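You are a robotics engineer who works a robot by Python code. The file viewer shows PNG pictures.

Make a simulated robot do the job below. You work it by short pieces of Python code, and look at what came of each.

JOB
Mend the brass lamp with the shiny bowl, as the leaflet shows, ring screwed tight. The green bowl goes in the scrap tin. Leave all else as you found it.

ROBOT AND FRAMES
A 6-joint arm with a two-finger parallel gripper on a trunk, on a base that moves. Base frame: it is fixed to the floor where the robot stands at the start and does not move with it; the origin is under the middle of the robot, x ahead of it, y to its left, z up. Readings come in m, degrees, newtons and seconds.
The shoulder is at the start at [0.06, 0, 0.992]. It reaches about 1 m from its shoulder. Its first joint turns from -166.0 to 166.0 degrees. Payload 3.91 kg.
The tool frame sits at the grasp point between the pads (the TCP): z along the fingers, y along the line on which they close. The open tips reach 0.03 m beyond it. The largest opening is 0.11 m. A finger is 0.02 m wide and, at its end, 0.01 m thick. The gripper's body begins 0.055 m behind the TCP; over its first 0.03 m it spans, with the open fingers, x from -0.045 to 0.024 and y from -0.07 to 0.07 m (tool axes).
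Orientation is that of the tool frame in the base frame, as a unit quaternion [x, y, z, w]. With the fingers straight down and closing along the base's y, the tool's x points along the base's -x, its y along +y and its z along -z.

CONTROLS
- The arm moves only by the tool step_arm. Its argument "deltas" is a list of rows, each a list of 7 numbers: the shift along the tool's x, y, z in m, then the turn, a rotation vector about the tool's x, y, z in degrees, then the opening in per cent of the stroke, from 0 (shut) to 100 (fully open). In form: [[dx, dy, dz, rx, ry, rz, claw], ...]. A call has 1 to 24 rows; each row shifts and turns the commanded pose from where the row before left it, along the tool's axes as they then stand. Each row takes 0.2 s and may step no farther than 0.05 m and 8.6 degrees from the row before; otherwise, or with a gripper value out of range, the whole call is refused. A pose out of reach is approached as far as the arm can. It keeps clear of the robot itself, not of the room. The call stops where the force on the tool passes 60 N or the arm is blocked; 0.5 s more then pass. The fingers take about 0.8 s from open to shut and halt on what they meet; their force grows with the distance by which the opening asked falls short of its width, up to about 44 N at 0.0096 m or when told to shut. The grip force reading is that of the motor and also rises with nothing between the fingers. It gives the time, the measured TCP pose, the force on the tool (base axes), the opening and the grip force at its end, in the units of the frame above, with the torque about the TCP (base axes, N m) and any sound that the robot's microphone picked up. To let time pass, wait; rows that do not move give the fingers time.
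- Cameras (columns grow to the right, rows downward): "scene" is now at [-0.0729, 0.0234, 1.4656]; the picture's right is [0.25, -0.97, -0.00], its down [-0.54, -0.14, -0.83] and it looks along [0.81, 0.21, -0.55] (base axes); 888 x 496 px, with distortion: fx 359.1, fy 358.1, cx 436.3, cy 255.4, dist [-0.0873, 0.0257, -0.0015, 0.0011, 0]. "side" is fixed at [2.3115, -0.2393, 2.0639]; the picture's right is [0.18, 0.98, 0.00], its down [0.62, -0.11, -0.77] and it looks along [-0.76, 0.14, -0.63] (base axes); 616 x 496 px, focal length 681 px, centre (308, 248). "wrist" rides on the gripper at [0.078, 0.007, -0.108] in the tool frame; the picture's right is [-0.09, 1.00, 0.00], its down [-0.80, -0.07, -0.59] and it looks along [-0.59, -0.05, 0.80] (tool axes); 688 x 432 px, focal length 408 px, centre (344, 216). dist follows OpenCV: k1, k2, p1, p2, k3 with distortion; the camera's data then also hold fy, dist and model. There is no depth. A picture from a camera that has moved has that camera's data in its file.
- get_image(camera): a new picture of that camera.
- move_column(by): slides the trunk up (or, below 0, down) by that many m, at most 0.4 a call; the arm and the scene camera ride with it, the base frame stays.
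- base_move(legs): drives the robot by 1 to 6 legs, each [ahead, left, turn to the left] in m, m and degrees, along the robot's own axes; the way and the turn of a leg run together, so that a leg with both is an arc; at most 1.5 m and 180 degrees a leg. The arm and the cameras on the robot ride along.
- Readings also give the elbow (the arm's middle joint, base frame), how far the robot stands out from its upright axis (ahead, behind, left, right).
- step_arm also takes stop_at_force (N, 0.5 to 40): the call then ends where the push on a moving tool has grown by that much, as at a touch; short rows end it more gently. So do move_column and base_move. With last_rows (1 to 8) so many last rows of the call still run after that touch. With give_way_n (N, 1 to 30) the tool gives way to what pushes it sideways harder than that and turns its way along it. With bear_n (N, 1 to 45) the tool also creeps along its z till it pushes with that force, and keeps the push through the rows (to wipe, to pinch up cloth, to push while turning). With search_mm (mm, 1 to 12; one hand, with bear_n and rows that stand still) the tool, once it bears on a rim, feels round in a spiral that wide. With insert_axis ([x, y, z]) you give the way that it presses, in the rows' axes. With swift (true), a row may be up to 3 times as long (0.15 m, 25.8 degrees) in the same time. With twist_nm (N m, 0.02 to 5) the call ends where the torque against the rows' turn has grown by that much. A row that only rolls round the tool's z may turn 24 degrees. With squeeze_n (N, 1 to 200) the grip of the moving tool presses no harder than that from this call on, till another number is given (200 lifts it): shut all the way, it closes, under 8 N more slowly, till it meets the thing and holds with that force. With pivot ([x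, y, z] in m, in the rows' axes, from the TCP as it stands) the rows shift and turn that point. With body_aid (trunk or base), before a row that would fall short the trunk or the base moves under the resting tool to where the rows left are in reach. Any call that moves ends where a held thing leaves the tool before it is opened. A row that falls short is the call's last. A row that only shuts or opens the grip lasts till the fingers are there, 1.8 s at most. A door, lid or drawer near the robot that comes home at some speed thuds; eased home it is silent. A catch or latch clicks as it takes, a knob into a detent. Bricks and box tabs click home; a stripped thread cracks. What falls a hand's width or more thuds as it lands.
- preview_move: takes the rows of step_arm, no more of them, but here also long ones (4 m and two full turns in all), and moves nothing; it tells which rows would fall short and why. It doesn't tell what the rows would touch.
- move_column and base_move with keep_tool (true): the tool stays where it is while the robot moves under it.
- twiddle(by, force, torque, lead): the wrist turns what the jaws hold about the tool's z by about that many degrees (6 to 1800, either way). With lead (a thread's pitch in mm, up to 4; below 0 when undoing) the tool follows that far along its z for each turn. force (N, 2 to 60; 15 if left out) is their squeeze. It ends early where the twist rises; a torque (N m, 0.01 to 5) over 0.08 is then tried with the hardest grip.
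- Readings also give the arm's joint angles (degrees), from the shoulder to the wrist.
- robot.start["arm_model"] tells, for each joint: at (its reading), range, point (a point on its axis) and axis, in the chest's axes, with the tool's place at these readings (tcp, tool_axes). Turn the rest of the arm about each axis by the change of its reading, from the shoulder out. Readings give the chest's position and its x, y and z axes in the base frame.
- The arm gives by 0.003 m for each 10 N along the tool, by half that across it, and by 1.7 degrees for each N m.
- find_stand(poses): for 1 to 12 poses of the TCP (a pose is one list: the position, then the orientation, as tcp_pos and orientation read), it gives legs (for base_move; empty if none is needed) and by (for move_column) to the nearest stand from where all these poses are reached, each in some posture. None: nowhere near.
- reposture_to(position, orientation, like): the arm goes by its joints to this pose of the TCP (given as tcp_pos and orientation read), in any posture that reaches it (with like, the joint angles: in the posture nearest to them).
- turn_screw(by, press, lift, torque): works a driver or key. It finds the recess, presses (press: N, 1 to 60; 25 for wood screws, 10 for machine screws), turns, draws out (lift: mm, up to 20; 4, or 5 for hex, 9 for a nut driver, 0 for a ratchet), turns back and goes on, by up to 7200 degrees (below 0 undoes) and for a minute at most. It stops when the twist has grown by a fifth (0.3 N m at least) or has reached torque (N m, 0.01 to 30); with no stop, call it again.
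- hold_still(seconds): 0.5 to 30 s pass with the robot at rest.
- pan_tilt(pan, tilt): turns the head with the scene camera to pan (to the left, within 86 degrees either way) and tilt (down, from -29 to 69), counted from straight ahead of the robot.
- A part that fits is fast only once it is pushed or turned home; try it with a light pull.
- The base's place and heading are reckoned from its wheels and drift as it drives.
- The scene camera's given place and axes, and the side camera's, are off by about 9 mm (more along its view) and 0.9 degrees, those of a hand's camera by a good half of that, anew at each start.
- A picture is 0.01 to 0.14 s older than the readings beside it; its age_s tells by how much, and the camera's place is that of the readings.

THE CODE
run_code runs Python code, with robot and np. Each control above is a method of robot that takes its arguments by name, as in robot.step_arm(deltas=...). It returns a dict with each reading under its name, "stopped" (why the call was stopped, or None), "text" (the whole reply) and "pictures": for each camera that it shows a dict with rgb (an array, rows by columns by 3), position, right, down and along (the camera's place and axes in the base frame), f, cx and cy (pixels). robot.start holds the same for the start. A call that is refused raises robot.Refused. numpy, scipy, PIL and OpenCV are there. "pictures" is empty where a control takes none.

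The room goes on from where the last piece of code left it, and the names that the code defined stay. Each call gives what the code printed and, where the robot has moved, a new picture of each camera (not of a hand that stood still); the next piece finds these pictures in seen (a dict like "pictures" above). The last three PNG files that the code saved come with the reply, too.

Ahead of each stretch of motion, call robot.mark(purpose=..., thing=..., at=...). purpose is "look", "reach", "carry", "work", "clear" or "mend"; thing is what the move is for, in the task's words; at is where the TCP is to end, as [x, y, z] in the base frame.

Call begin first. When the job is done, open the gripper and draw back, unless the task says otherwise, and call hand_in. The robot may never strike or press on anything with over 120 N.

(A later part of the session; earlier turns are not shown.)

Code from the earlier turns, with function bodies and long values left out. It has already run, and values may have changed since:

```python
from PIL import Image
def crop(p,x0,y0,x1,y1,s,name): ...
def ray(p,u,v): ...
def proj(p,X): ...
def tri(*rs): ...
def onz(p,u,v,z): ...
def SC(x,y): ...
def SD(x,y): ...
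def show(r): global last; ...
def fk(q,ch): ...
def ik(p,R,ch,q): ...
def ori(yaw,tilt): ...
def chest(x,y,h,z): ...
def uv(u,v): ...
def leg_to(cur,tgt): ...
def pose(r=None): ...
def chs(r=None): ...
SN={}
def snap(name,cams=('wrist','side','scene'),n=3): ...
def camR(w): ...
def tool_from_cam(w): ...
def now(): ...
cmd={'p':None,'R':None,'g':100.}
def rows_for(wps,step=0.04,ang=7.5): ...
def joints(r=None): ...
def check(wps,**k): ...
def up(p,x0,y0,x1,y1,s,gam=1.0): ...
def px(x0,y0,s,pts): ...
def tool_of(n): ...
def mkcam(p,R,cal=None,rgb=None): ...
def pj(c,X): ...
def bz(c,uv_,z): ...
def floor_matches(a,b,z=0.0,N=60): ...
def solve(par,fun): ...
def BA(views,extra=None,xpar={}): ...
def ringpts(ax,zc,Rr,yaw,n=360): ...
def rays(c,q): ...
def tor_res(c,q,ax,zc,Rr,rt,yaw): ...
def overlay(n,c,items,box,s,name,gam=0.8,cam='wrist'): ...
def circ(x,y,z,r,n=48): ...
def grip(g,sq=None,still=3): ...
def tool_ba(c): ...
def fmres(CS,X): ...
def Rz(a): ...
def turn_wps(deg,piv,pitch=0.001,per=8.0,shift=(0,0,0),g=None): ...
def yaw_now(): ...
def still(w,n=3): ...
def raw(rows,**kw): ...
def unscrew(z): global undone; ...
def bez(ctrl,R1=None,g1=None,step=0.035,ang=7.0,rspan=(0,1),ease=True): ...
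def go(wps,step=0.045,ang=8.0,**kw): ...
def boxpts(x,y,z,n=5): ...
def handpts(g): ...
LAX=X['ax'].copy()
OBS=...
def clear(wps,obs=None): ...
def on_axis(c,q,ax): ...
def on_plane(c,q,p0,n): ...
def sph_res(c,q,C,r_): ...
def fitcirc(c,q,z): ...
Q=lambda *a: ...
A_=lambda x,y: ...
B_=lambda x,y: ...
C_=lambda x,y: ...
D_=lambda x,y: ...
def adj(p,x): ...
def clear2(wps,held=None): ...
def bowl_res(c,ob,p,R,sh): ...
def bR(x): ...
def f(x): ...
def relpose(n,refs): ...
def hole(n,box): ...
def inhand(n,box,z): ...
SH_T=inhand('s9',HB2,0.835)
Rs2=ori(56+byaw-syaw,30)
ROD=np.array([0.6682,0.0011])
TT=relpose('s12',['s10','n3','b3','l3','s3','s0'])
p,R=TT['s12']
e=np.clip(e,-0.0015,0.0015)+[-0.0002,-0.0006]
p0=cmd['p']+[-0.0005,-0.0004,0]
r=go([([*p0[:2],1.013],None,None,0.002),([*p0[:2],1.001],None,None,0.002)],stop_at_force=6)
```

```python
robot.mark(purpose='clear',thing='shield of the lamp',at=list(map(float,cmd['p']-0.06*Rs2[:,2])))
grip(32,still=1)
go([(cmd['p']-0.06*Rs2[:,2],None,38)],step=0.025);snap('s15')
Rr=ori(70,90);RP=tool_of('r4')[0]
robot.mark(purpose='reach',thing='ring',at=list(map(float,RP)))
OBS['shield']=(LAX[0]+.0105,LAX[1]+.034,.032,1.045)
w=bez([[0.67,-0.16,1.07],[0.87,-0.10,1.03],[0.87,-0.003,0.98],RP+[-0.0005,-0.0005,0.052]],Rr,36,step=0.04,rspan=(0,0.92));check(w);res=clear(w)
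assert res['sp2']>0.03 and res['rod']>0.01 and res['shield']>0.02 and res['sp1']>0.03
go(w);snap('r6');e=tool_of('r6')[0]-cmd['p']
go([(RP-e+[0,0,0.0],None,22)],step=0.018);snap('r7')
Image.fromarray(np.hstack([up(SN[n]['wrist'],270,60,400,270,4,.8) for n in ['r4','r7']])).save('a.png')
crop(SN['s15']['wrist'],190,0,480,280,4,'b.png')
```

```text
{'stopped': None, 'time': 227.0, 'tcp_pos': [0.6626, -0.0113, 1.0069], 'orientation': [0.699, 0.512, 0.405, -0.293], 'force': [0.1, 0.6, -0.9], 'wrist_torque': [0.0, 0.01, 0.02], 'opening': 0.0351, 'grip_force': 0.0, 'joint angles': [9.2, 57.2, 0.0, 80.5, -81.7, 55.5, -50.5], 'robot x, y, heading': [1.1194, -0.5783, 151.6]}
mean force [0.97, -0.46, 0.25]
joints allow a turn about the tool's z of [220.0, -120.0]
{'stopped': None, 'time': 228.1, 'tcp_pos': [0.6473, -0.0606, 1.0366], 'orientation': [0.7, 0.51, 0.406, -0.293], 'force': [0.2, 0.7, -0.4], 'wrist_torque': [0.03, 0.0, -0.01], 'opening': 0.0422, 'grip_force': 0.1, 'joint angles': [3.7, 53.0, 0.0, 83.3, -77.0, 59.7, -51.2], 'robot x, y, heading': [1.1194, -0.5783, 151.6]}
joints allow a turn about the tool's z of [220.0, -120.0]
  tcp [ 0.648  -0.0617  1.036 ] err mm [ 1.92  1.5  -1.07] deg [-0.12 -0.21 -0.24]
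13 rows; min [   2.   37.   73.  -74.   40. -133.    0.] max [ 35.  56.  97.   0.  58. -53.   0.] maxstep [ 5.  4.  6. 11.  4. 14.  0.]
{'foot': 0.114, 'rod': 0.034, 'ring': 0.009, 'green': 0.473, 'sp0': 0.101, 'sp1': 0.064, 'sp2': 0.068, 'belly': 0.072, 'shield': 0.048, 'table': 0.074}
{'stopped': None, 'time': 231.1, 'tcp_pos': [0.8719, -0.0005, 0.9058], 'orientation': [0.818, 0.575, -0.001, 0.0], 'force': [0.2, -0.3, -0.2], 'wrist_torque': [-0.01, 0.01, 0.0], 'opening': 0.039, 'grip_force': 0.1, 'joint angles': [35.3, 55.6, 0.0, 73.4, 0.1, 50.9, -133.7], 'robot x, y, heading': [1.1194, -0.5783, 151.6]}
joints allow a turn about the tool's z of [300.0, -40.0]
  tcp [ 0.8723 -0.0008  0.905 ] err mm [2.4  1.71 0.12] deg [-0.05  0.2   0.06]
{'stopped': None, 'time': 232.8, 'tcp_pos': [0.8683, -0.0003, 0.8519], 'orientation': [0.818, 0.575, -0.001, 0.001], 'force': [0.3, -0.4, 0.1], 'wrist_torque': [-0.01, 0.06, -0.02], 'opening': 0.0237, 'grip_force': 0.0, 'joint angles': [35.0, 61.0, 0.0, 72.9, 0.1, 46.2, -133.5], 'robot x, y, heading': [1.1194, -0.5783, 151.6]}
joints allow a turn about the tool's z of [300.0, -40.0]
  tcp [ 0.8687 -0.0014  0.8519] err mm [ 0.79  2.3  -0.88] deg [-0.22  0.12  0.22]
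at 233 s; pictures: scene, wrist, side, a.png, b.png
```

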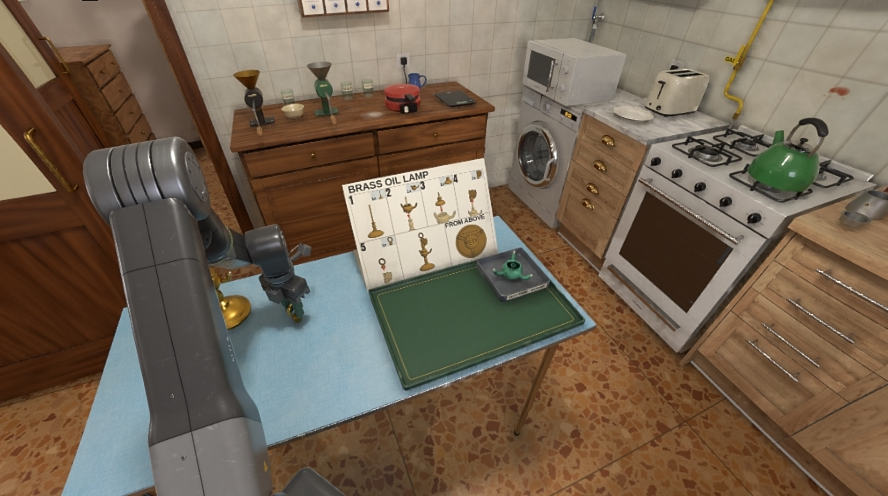

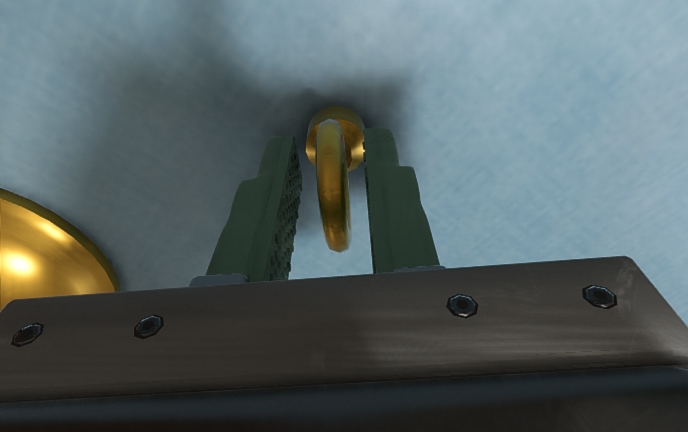

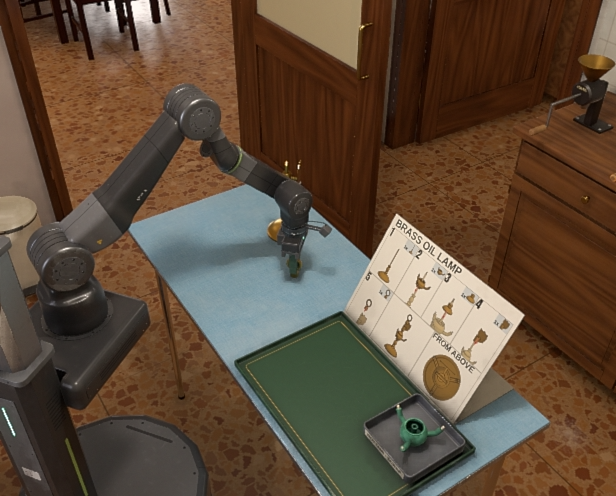

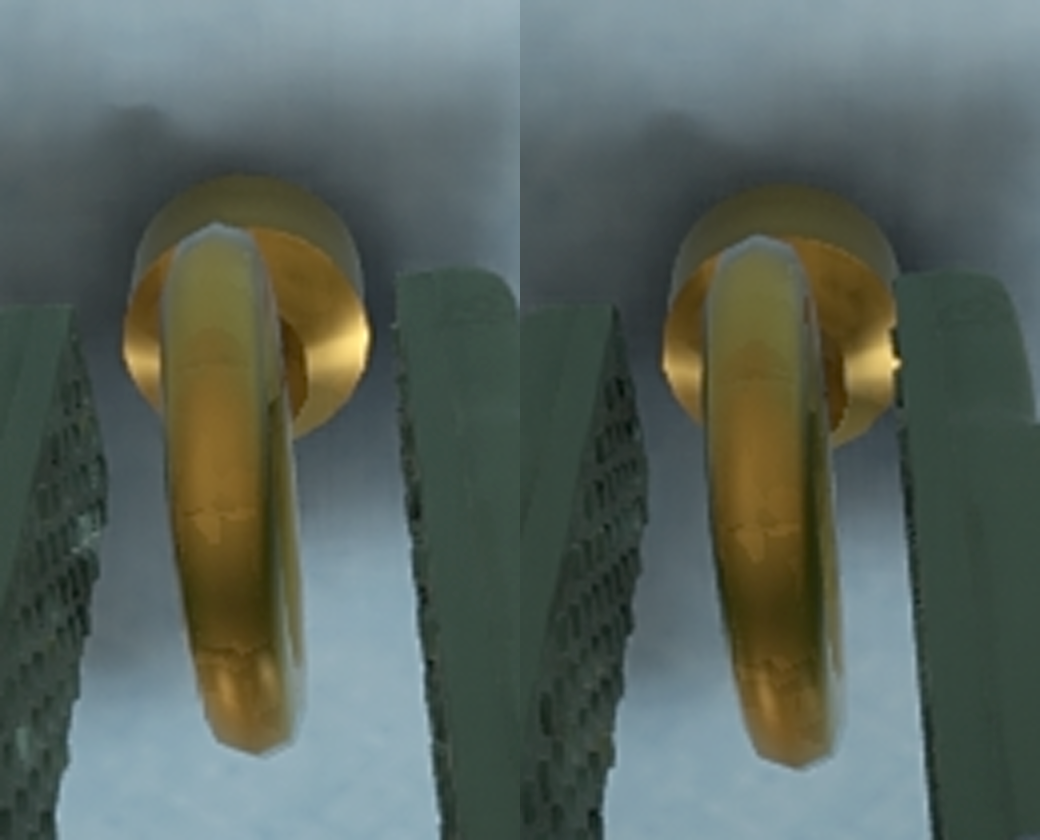

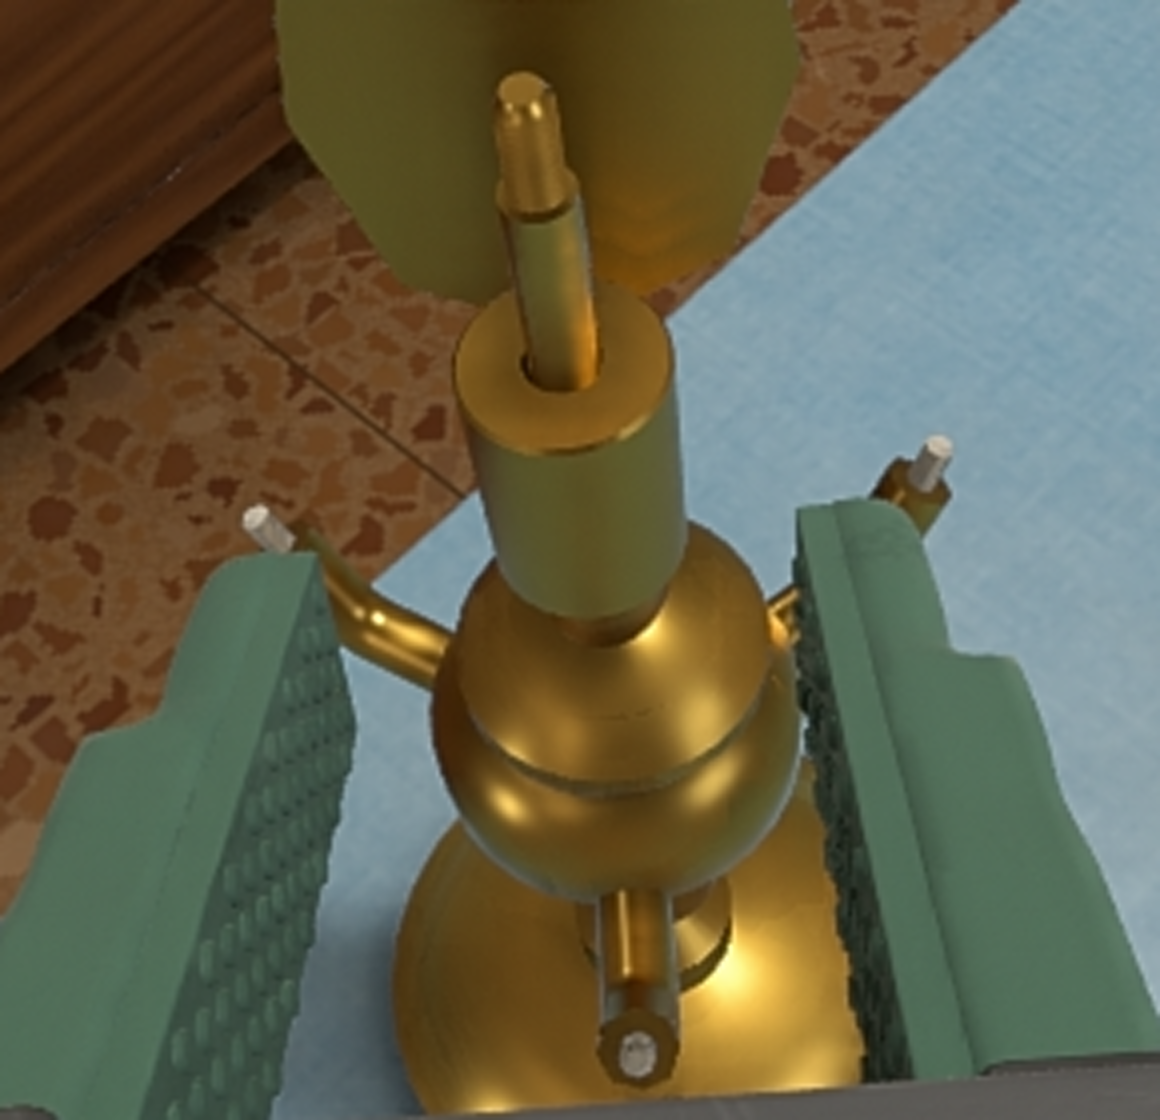

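```python
raw([[-0.0005,0.0021,-0.0007,0,0,0,13]]);snap('r8')
grip(0,25);snap('r9');assert 0.006<last['opening']<0.0095
Image.fromarray(np.hstack([up(SN[n]['wrist'],280,80,390,270,4,.8) for n in ['r3','r8','r9']])).save('a.png')
Rr2=ori(112.8,90);tg=np.array([*ROD,1.109])-[0.0008,0.0008,0]
robot.mark(purpose='carry',thing='ring',at=[0.668,0.001,1.092])
del OBS['ring']
w=bez([cmd['p']+[0,0,0.2],[0.82,-0.03,1.16],tg+[0.02,-0.005,0.06],tg],Rr2,step=0.04,rspan=(0.25,1));check(w);res=clear(w)
assert res['shield']>0.02 and res['sp1']>0.03
go(w);snap('r10')
TT=relpose('r10',['r1','u1560','u1380','u840']);print({k:v[0] for k,v in TT.items()},TT['r10'][1][:,2],TT['u1380'][1][:,2])
Image.fromarray(np.hstack([up(SN[n]['wrist'],280,20,440,260,4,.8) for n in ['r1','r10']])).save('b.png')
```

```text
{'stopped': None, 'time': 233.6, 'tcp_pos': [0.8693, -0.0008, 0.8533], 'orientation': [0.818, 0.575, -0.001, 0.001], 'force': [-0.2, -1.5, -0.5], 'wrist_torque': [0.02, -0.03, 0.03], 'opening': 0.015, 'grip_force': 0.0, 'joint angles': [35.1, 60.8, 0.0, 73.1, 0.2, 46.2, -133.6], 'robot x, y, heading': [1.1194, -0.5783, 151.6]}
joints allow a turn about the tool's z of [300.0, -40.0]
{'stopped': None, 'time': 235.0, 'tcp_pos': [0.8694, -0.0006, 0.8534], 'orientation': [0.818, 0.575, -0.001, 0.0], 'force': [-0.7, -0.8, 3.0], 'wrist_torque': [0.01, -0.05, -0.03], 'opening': 0.0078, 'grip_force': 26.2, 'joint angles': [35.0, 60.8, 0.0, 73.2, 0.0, 45.9, -133.5], 'robot x, y, heading': [1.1194, -0.5783, 151.6]}
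mean force [-0.2, -0.5, 1.78]
joints allow a turn about the tool's z of [300.0, -40.0]
14 rows; min [  20.   42.   39.   -0.   47. -161.    0.] max [  35.   59.   74.    0.   88. -133.    0.] maxstep [2. 3. 6. 0. 5. 4. 0.]
{'foot': 0.104, 'rod': 0.029, 'green': 0.463, 'sp0': 0.136, 'sp1': 0.063, 'sp2': 0.129, 'belly': 0.091, 'shield': 0.034, 'table': 0.03}
{'stopped': None, 'time': 239.0, 'tcp_pos': [0.6694, 0.0007, 1.1094], 'orientation': [0.553, 0.833, 0.002, 0.0], 'force': [-0.2, 0.3, -0.3], 'wrist_torque': [0.01, 0.01, -0.01], 'opening': 0.0078, 'grip_force': 26.5, 'joint angles': [20.0, 53.7, 0.0, 39.6, -0.2, 86.6, -161.0], 'robot x, y, heading': [1.1194, -0.5783, 151.6]}
joints allow a turn about the tool's z of [330.0, -10.0]
  tcp [0.6697 0.0007 1.1098] err mm [2.31 0.36 0.78] deg [ 0.08 -0.15 -0.03]
{('r1', 0.0): 28, ('r1', 0.801): 60, ('u1560', 0.0): 27, ('u1560', 0.801): 60, ('u1380', 0.0): 28, ('u1380', 0.801): 60, ('u840', 0.0): 27, ('u840', 0.801): 60}
rms 0.19089658019112055 730
{'r1': array([-0.0002,  0.0002,  0.0001]), 'u1560': array([-0.0002, -0.0003,  0.0004]), 'u1380': array([ 0.0001, -0.0001, -0.0002]), 'u840': array([ 0.    , -0.0005, -0.0004]), 'r10': array([0.0002, 0.0007, 0.0001])} [0.0003 0.0003 0.0003]
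{'r1': array([0.6686, 0.0007, 1.1168]), 'u1560': array([0.6683, 0.001 , 1.0944]), 'u1380': array([0.668 , 0.0012, 1.0924]), 'u840': array([0.6681, 0.001 , 1.0909]), 'r10': array([0.6699, 0.0013, 1.1099])} [ 0.0027  0.0024 -1.    ] [ 0.0005  0.0005 -1.    ]
at 239 s; pictures: scene, wrist, side, a.png, b.png
```

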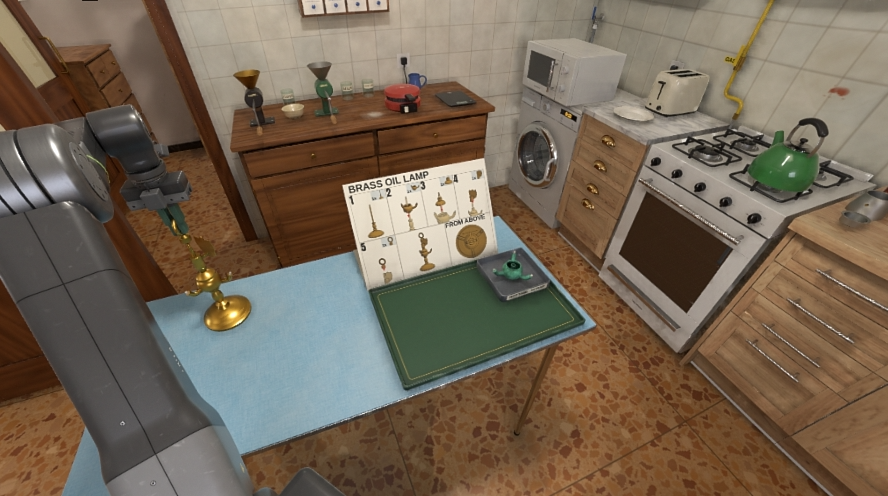

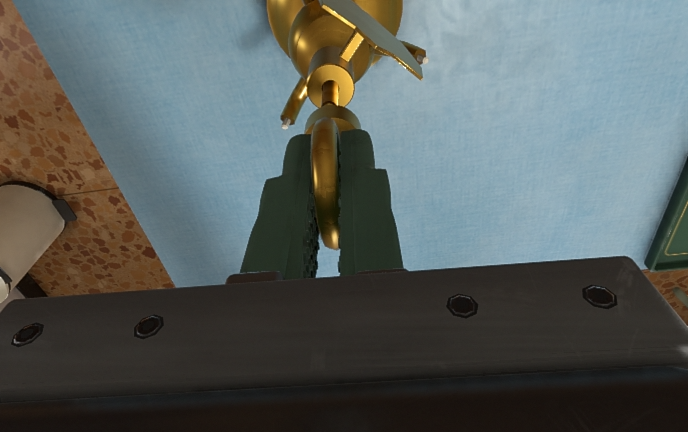

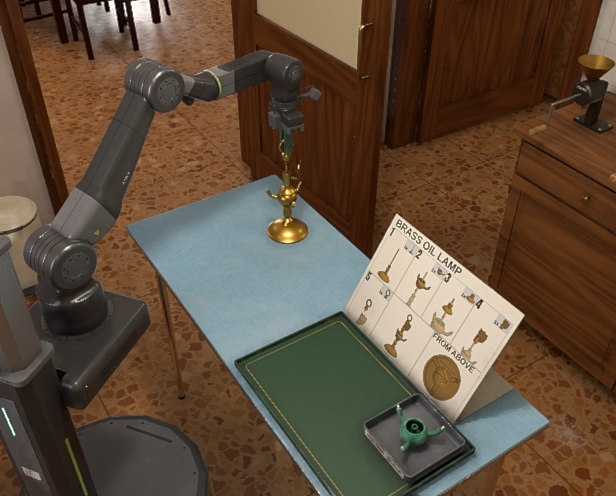

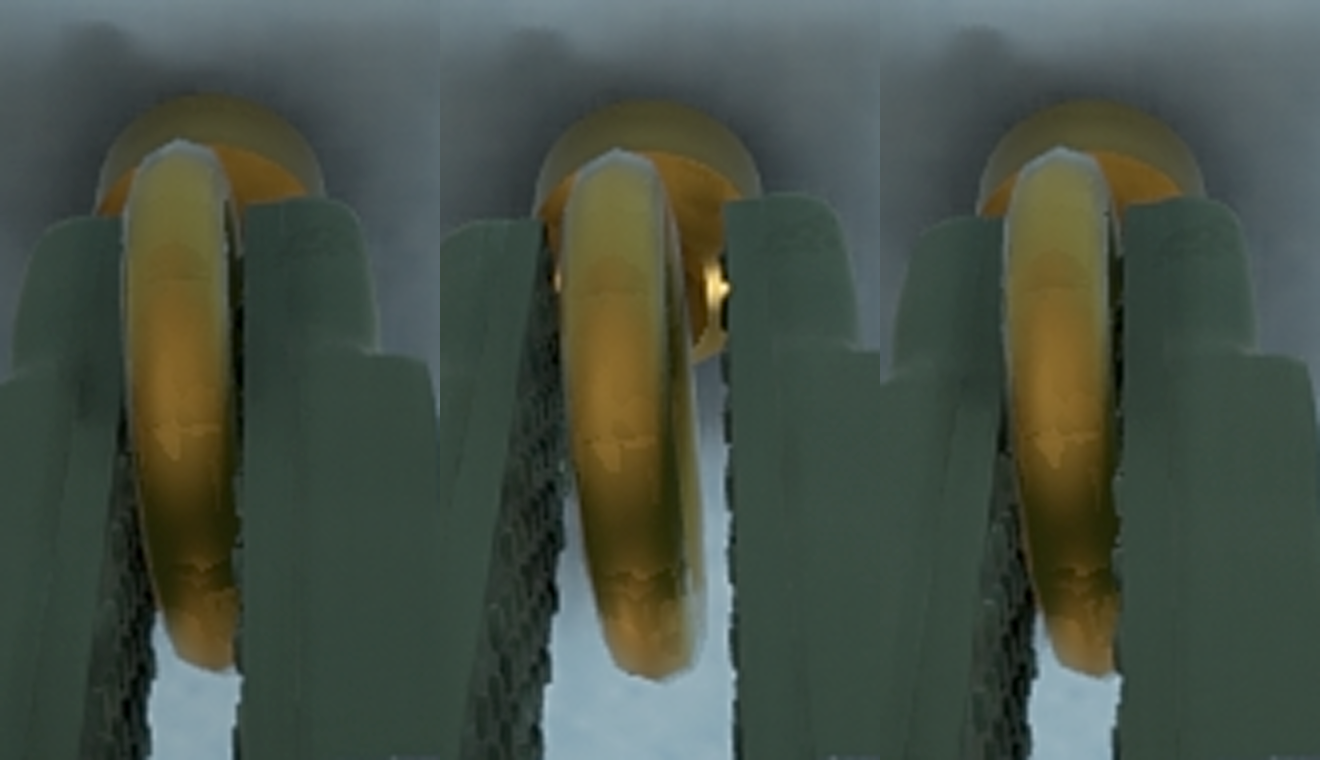

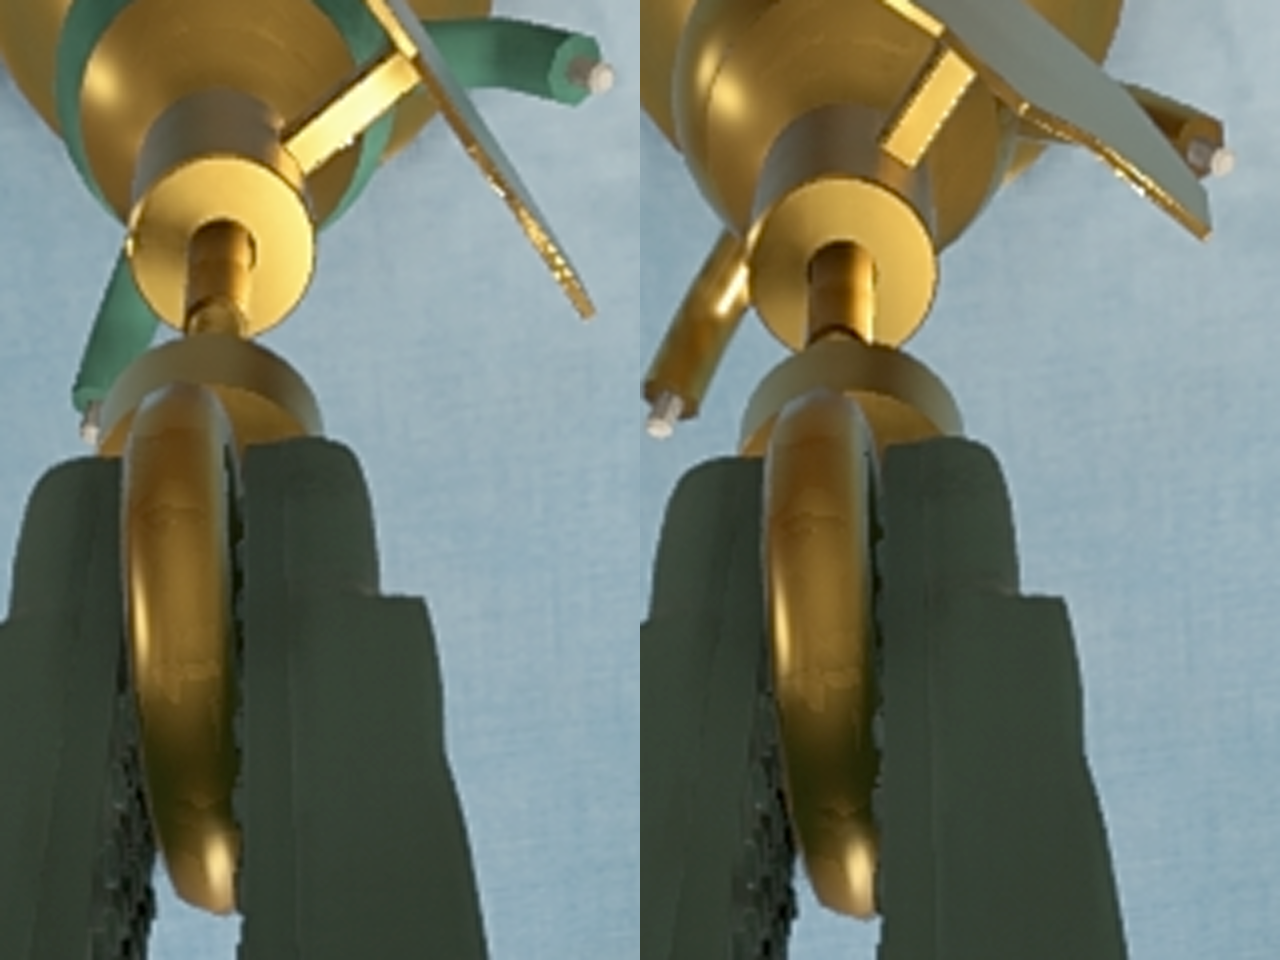

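```python
go([(cmd['p']+[-0.0019,0.0001,-0.007],None,None)],step=0.004);snap('r11')
TT=relpose('r11',['r10','r1','u1560','u1380','u840']);p,R=TT['r11'];e=np.array([0.6680,0.0015])-(p+0.05*R[:,2])[:2];print(p,e)
assert np.linalg.norm(e)<0.002
r=go([(cmd['p']+[*e,-0.002],None,None),(cmd['p']+[*e,-0.015],None,None)],step=0.0013,stop_at_force=4);snap('r12')
TT=relpose('r12',['r10','r1','u1560','u1380','u840']);print({k:v[0] for k,v in TT.items()})
Image.fromarray(np.hstack([up(SN[n]['wrist'],280,20,440,260,4,.8) for n in ['u1380','r12']])).save('b.png')
```

```text
{'stopped': None, 'time': 239.9, 'tcp_pos': [0.6655, 0.0023, 1.1017], 'orientation': [0.553, 0.833, 0.001, 0.0], 'force': [0.1, -0.1, -0.5], 'wrist_torque': [0.01, -0.01, -0.01], 'opening': 0.0078, 'grip_force': 26.6, 'joint angles': [19.7, 54.3, 0.0, 39.7, -0.2, 85.9, -160.8], 'robot x, y, heading': [1.1194, -0.5783, 151.6]}
joints allow a turn about the tool's z of [330.0, -10.0]
  tcp [0.666  0.0022 1.102 ] err mm [ 0.52  1.77 -0.04] deg [ 0.13 -0.23  0.02]
{('r10', 0.0): 32, ('r10', 0.801): 60, ('r1', 0.0): 27, ('r1', 0.801): 60, ('u1560', 0.0): 27, ('u1560', 0.801): 60, ('u1380', 0.0): 28, ('u1380', 0.801): 60, ('u840', 0.0): 27, ('u840', 0.801): 60}
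rms 0.2148938350904171 918
{'r10': array([0.0002, 0.0008, 0.0001]), 'r1': array([-0.0002,  0.0004,  0.    ]), 'u1560': array([-0.0002, -0.0001,  0.0004]), 'u1380': array([ 0.0001,  0.    , -0.0002]), 'u840': array([-0.    , -0.0004, -0.0004]), 'r11': array([ 0.0002, -0.0006,  0.0002])} [0.0003 0.0003 0.0003]
[0.6663 0.0015 1.1021] [ 0.0016 -0.0002]
{'stopped': "stopped in row 11: the force on the tool changed by as much as was asked; the commanded pose now lies on the row's line, as far along as the tool got", 'time': 242.6, 'tcp_pos': [0.6683, 0.0019, 1.0918], 'orientation': [0.553, 0.833, 0.001, 0.0], 'force': [2.0, -1.3, -0.2], 'wrist_torque': [-0.03, 0.12, -0.01], 'opening': 0.0078, 'grip_force': 26.3, 'joint angles': [19.9, 54.6, 0.0, 40.7, -0.1, 84.6, -160.9], 'robot x, y, heading': [1.1195, -0.5783, 151.6]}
joints allow a turn about the tool's z of [330.0, -10.0]
stopped in row 11 the force on the tool changed by as much as was asked; the commanded pose now lies on the row's line, as far along as the tool got
  tcp [0.6688 0.0019 1.0925] err mm [1.69 1.63 0.  ] deg [-0.06 -0.08 -0.05]
{('r10', 0.0): 30, ('r10', 0.801): 60, ('r1', 0.0): 24, ('r1', 0.801): 60, ('u1560', 0.0): 28, ('u1560', 0.801): 60, ('u1380', 0.0): 27, ('u1380', 0.801): 60, ('u840', 0.0): 26, ('u840', 0.801): 60}
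rms 0.2516878723004713 906
{'r10': array([0.0003, 0.0007, 0.    ]), 'r1': array([-0.0001,  0.0003,  0.    ]), 'u1560': array([-0.    , -0.0002,  0.0004]), 'u1380': array([ 0.0003, -0.    , -0.0002]), 'u840': array([ 0.0002, -0.0005, -0.0004]), 'r12': array([-0.0008, -0.0002,  0.0001])} [0.0003 0.0003 0.0002]
{'r10': array([0.67  , 0.0014, 1.1098]), 'r1': array([0.6687, 0.0007, 1.1167]), 'u1560': array([0.6684, 0.001 , 1.0944]), 'u1380': array([0.6681, 0.0012, 1.0924]), 'u840': array([0.6683, 0.001 , 1.091 ]), 'r12': array([0.668 , 0.0017, 1.0926])}
at 243 s; pictures: scene, wrist, side, b.png
```

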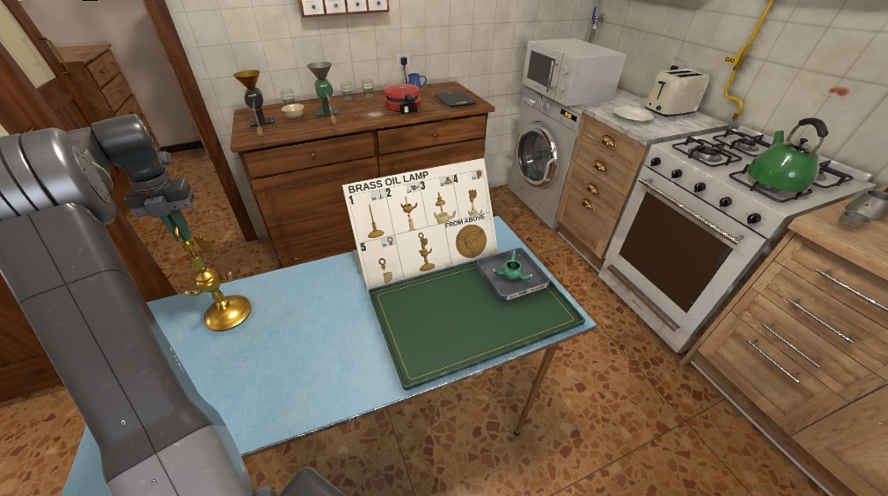

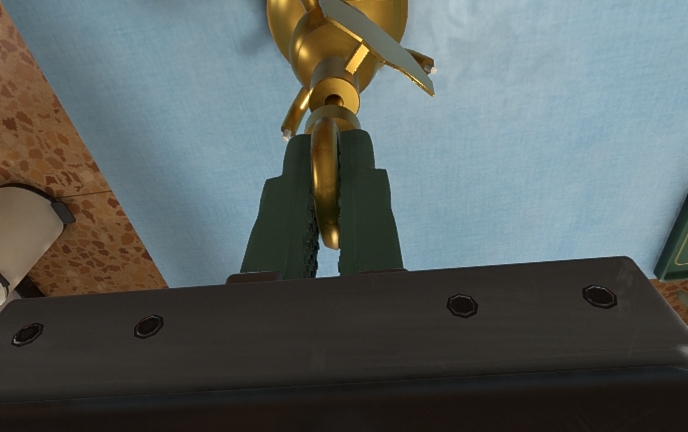

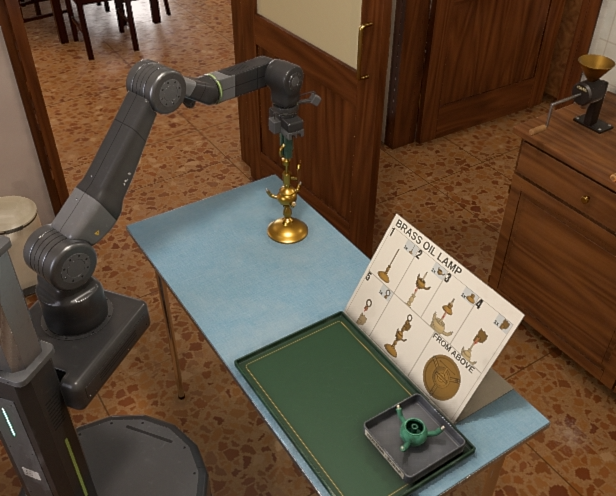

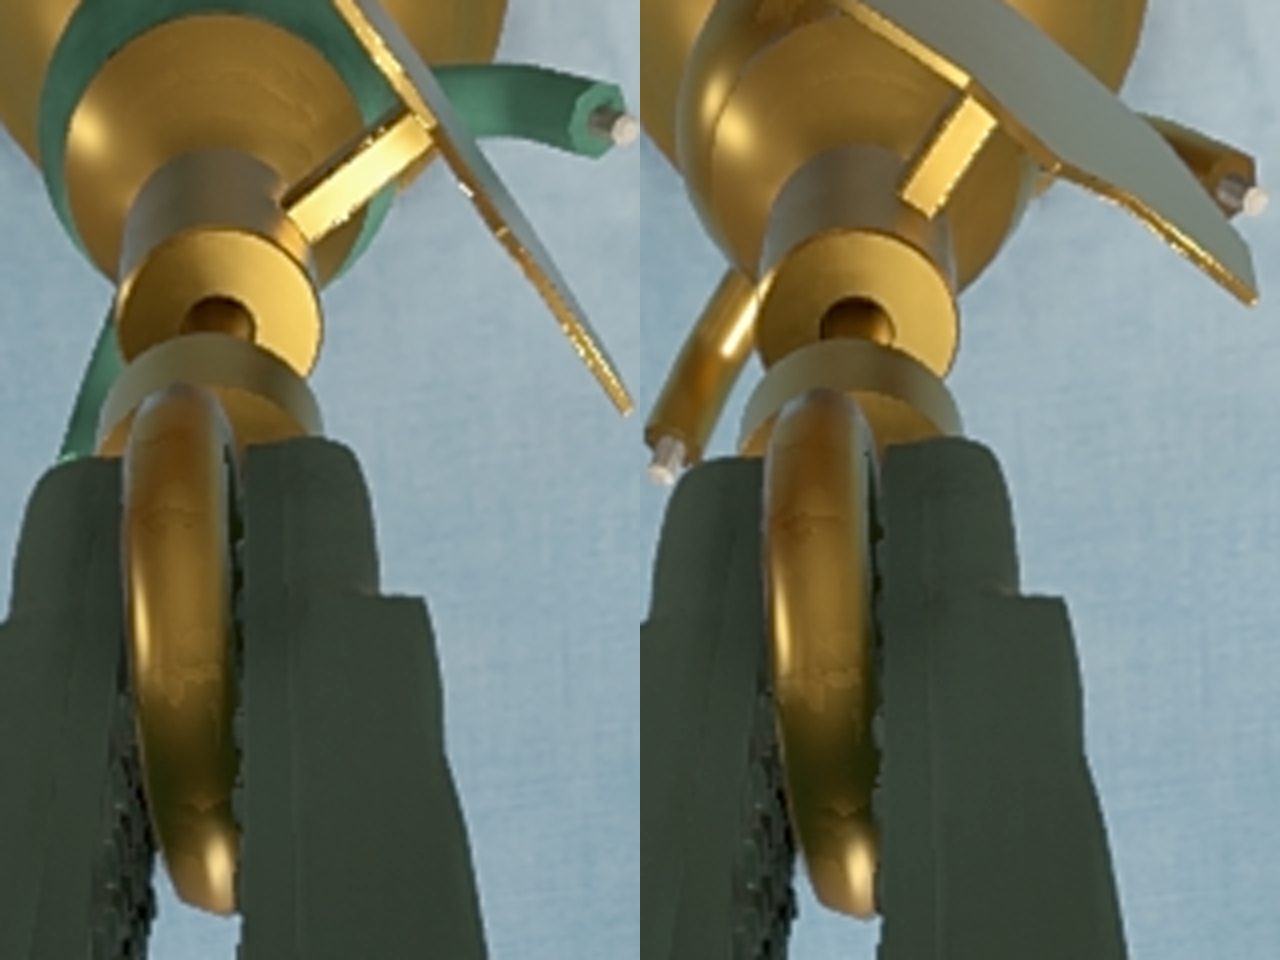

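```python
robot.mark(purpose='work',thing='ring (screw tight)',at=[0.668,0.001,1.088])
y0=yaw_now()
r=go(turn_wps(-144,[-0.0006,0,0],per=8,shift=(0.0003,-0.0002,-0.001)),ang=8.5,twist_nm=0.12);snap('v0')
if not r['stopped']:
    fx=np.array(r['force']);sh=np.clip(fx*[1e-4,1e-4,0],-3e-4,3e-4)+[0,0,np.clip((fx[2]-3)*2e-4,-7e-4,7e-4)]
    r=go(still(turn_wps(-168,[-0.0006,0,0],per=8,shift=sh)),ang=8.5,twist_nm=0.12);snap('v1')
print(tool_of('v0')[0],tool_of('v1')[0],cmd['p'])
```

```text
{'stopped': None, 'time': 246.5, 'tcp_pos': [0.6688, 0.0, 1.0924], 'orientation': [0.963, -0.27, -0.001, 0.001], 'force': [-1.2, -1.5, 0.4], 'wrist_torque': [0.05, 0.01, 0.04], 'opening': 0.0078, 'grip_force': 26.5, 'joint angles': [20.0, 54.3, 0.0, 41.3, 0.1, 84.4, -17.0], 'robot x, y, heading': [1.1194, -0.5783, 151.6]}
joints allow a turn about the tool's z of [190.0, -150.0]
  tcp [0.6698 0.0007 1.093 ] err mm [1.7  1.57 1.94] deg [-0.    0.09  0.08]
{'stopped': None, 'time': 251.3, 'tcp_pos': [0.6662, 0.0019, 1.0909], 'orientation': [0.169, 0.986, 0.0, -0.001], 'force': [-2.4, -0.3, 2.9], 'wrist_torque': [0.07, 0.01, 0.02], 'opening': 0.0078, 'grip_force': 26.4, 'joint angles': [19.9, 54.5, 0.0, 40.9, 0.0, 84.4, 151.3], 'robot x, y, heading': [1.1194, -0.5783, 151.6]}
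mean force [-2.18, -0.18, 2.7]
joints allow a turn about the tool's z of [20.0, -320.0]
  tcp [0.6668 0.0014 1.0914] err mm [-0.11  1.89  1.33] deg [-0.05  0.02 -0.3 ]
[0.6698 0.0007 1.093 ] [0.6668 0.0014 1.0914] [ 0.6669 -0.0005  1.0901]
at 251 s; pictures: scene, wrist, side
```

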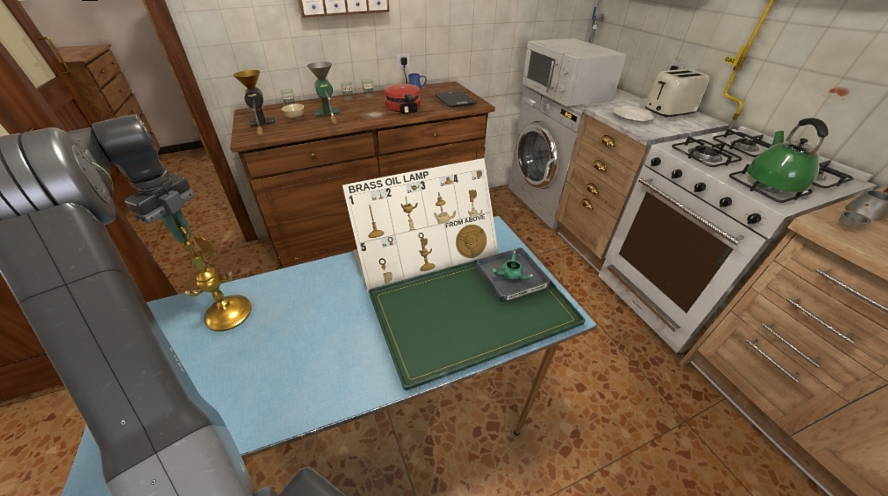

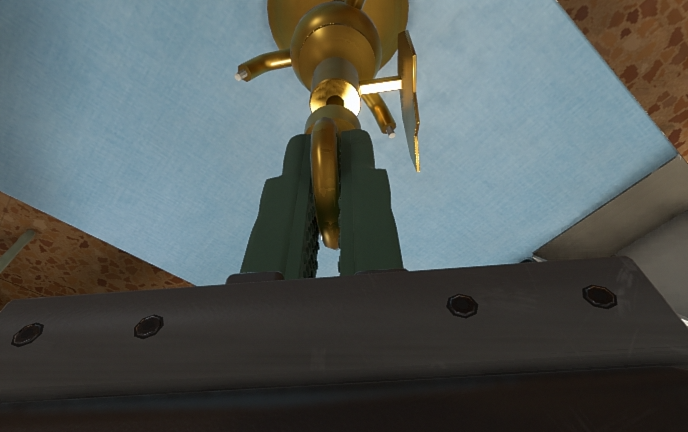

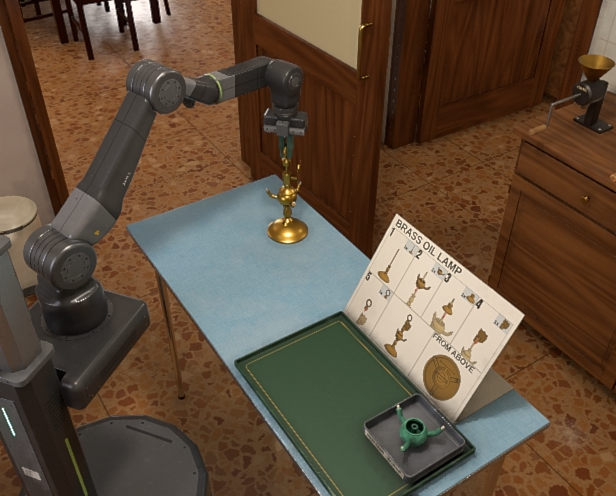

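```python
AXC=(cmd['p']+cmd['R']@[-0.0006,0,0])[:2]+[-0.0002,0];print(AXC)
r=raw([[0,0,-0.0025,0,0,0,0]]+[[0,0,0,0,0,0,0]]*3);snap('v2');print(tool_of('v2')[0]);done=312
```

```text
[ 0.6673 -0.0007]
{'stopped': None, 'time': 252.2, 'tcp_pos': [0.6662, 0.0019, 1.0909], 'orientation': [0.169, 0.986, 0.001, -0.002], 'force': [-2.0, 0.6, -0.9], 'wrist_torque': [0.03, -0.03, 0.0], 'opening': 0.0078, 'grip_force': 26.1, 'joint angles': [19.9, 54.4, 0.0, 41.2, 0.0, 84.2, 151.3], 'robot x, y, heading': [1.1194, -0.5783, 151.6]}
mean force [-2.31, 0.93, -0.91]
joints allow a turn about the tool's z of [20.0, -320.0]
[0.6669 0.0014 1.0914]
at 252 s; pictures: scene, wrist, side
```

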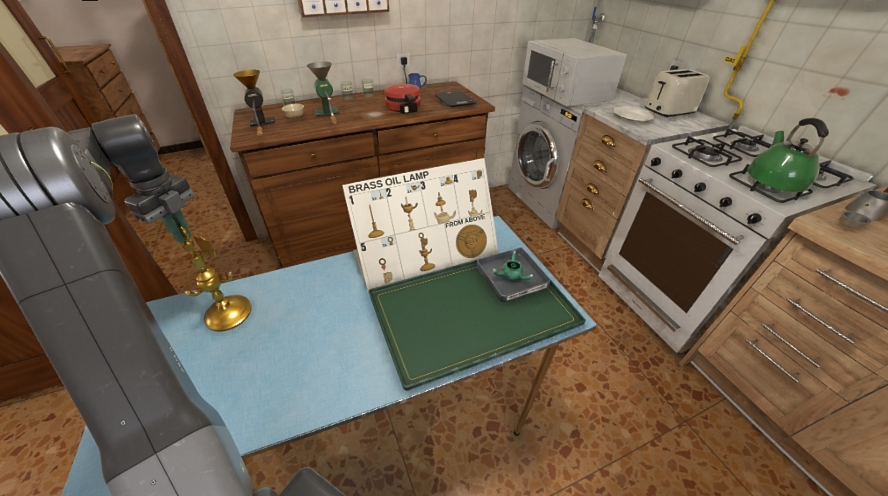

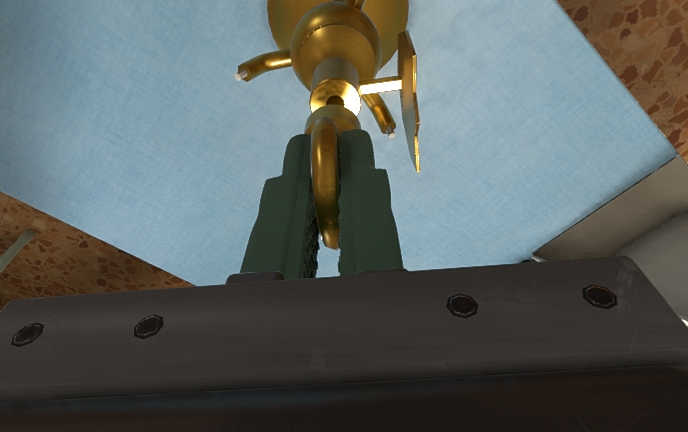

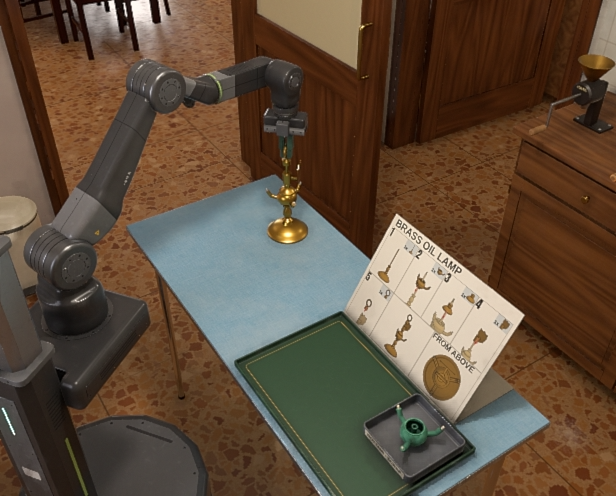

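```python
r=raw([[0,0,-0.0012,0,0,0,0]]+[[0,0,0,0,0,0,0]]*3)
assert r['mean force'][2]<-2.5
def regrip(z,sq=25):
    d=cmd['R'].T@(np.r_[AXC,z]-cmd['p'])
    raw([[0,0,0,0,0,0,49],[*d,0,0,-7.5,49]]+[[0,0,0,0,0,-23,49]]*7+[[0,0,0,0,0,-11.5,35],[0,0,0,0,0,0,0],[0,0,0,0,0,0,0]],squeeze_n=sq)
    return not last['stopped'] and 0.006<last['opening']<0.0095
zg=1.0905
for i in range(3):
    if not regrip(zg): break
    r=raw([[0,0,0.0005,0,0,8,0]]+[[0,0,0,0,0,21.5,0]]*8,twist_nm=0.12);zg-=0.0005
    if r['stopped']: break
    done+=180;snap('v%d'%done,cams=('wrist','side'));print('---',done,tool_of('v%d'%done)[0])
    AXC=AXC+np.clip(np.array(r['force'][:2])*0.7e-4,-3e-4,3e-4)
```

```text
{'stopped': None, 'time': 253.4, 'tcp_pos': [0.6666, 0.002, 1.091], 'orientation': [0.168, 0.986, 0.0, -0.002], 'force': [-1.7, -0.5, -8.5], 'wrist_torque': [0.02, 0.05, 0.0], 'opening': 0.0078, 'grip_force': 26.3, 'joint angles': [19.9, 54.3, 0.0, 41.3, 0.1, 84.2, 151.0], 'robot x, y, heading': [1.1194, -0.5783, 151.6]}
mean force [-1.25, -1.4, -6.7]
joints allow a turn about the tool's z of [20.0, -320.0]
{'stopped': None, 'time': 258.9, 'tcp_pos': [0.6683, 0.001, 1.0922], 'orientation': [0.986, -0.165, 0.001, -0.002], 'force': [0.9, 1.0, 3.0], 'wrist_torque': [0.0, 0.04, -0.04], 'opening': 0.0078, 'grip_force': 30.3, 'joint angles': [19.8, 54.5, 0.0, 41.1, -0.2, 84.4, -29.0], 'robot x, y, heading': [1.1194, -0.5783, 151.6]}
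mean force [0.66, 0.56, 2.69]
joints allow a turn about the tool's z of [200.0, -140.0]
{'stopped': None, 'time': 261.1, 'tcp_pos': [0.6685, 0.0009, 1.0917], 'orientation': [0.168, 0.986, 0.0, 0.0], 'force': [1.4, 2.1, 0.9], 'wrist_torque': [0.1, 0.03, 0.02], 'opening': 0.0078, 'grip_force': 29.9, 'joint angles': [19.9, 54.3, 0.0, 41.4, 0.0, 84.1, 151.3], 'robot x, y, heading': [1.1194, -0.5783, 151.6]}
joints allow a turn about the tool's z of [20.0, -320.0]
--- 492 [0.6688 0.0006 1.0919]
{'stopped': None, 'time': 266.5, 'tcp_pos': [0.6675, 0.0015, 1.0909], 'orientation': [0.986, -0.168, 0.001, 0.001], 'force': [-1.7, -1.0, 2.9], 'wrist_torque': [0.02, 0.05, -0.01], 'opening': 0.0078, 'grip_force': 28.2, 'joint angles': [19.9, 54.5, 0.0, 41.2, 0.0, 84.3, -28.9], 'robot x, y, heading': [1.1194, -0.5783, 151.6]}
mean force [-0.66, -0.31, 2.05]
joints allow a turn about the tool's z of [200.0, -140.0]
{'stopped': None, 'time': 268.8, 'tcp_pos': [0.6676, 0.0015, 1.0904], 'orientation': [0.168, 0.986, -0.001, 0.0], 'force': [1.0, -0.2, 2.8], 'wrist_torque': [0.0, 0.0, 0.02], 'opening': 0.0078, 'grip_force': 27.8, 'joint angles': [19.9, 54.4, 0.0, 41.3, 0.0, 84.2, 151.3], 'robot x, y, heading': [1.1194, -0.5783, 151.6]}
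joints allow a turn about the tool's z of [20.0, -320.0]
--- 672 [0.6681 0.0008 1.0904]
{'stopped': None, 'time': 273.7, 'tcp_pos': [0.6684, 0.0011, 1.0911], 'orientation': [0.986, -0.169, -0.001, 0.0], 'force': [-0.5, -1.5, 1.0], 'wrist_torque': [0.05, 0.0, -0.03], 'opening': 0.0078, 'grip_force': 28.2, 'joint angles': [20.0, 54.4, 0.0, 41.4, 0.1, 84.1, -28.8], 'robot x, y, heading': [1.1194, -0.5783, 151.6]}
mean force [-0.43, -0.87, 1.66]
joints allow a turn about the tool's z of [200.0, -140.0]
{'stopped': None, 'time': 276.0, 'tcp_pos': [0.6674, 0.0, 1.0901], 'orientation': [0.172, 0.985, 0.001, 0.0], 'force': [-1.9, -1.5, 2.6], 'wrist_torque': [-0.02, -0.01, 0.06], 'opening': 0.0078, 'grip_force': 28.0, 'joint angles': [19.9, 54.6, 0.0, 41.1, 0.0, 84.3, 151.6], 'robot x, y, heading': [1.1194, -0.5783, 151.6]}
joints allow a turn about the tool's z of [20.0, -320.0]
--- 852 [0.6677 0.0001 1.0903]
at 276 s; pictures: scene, wrist, side
```

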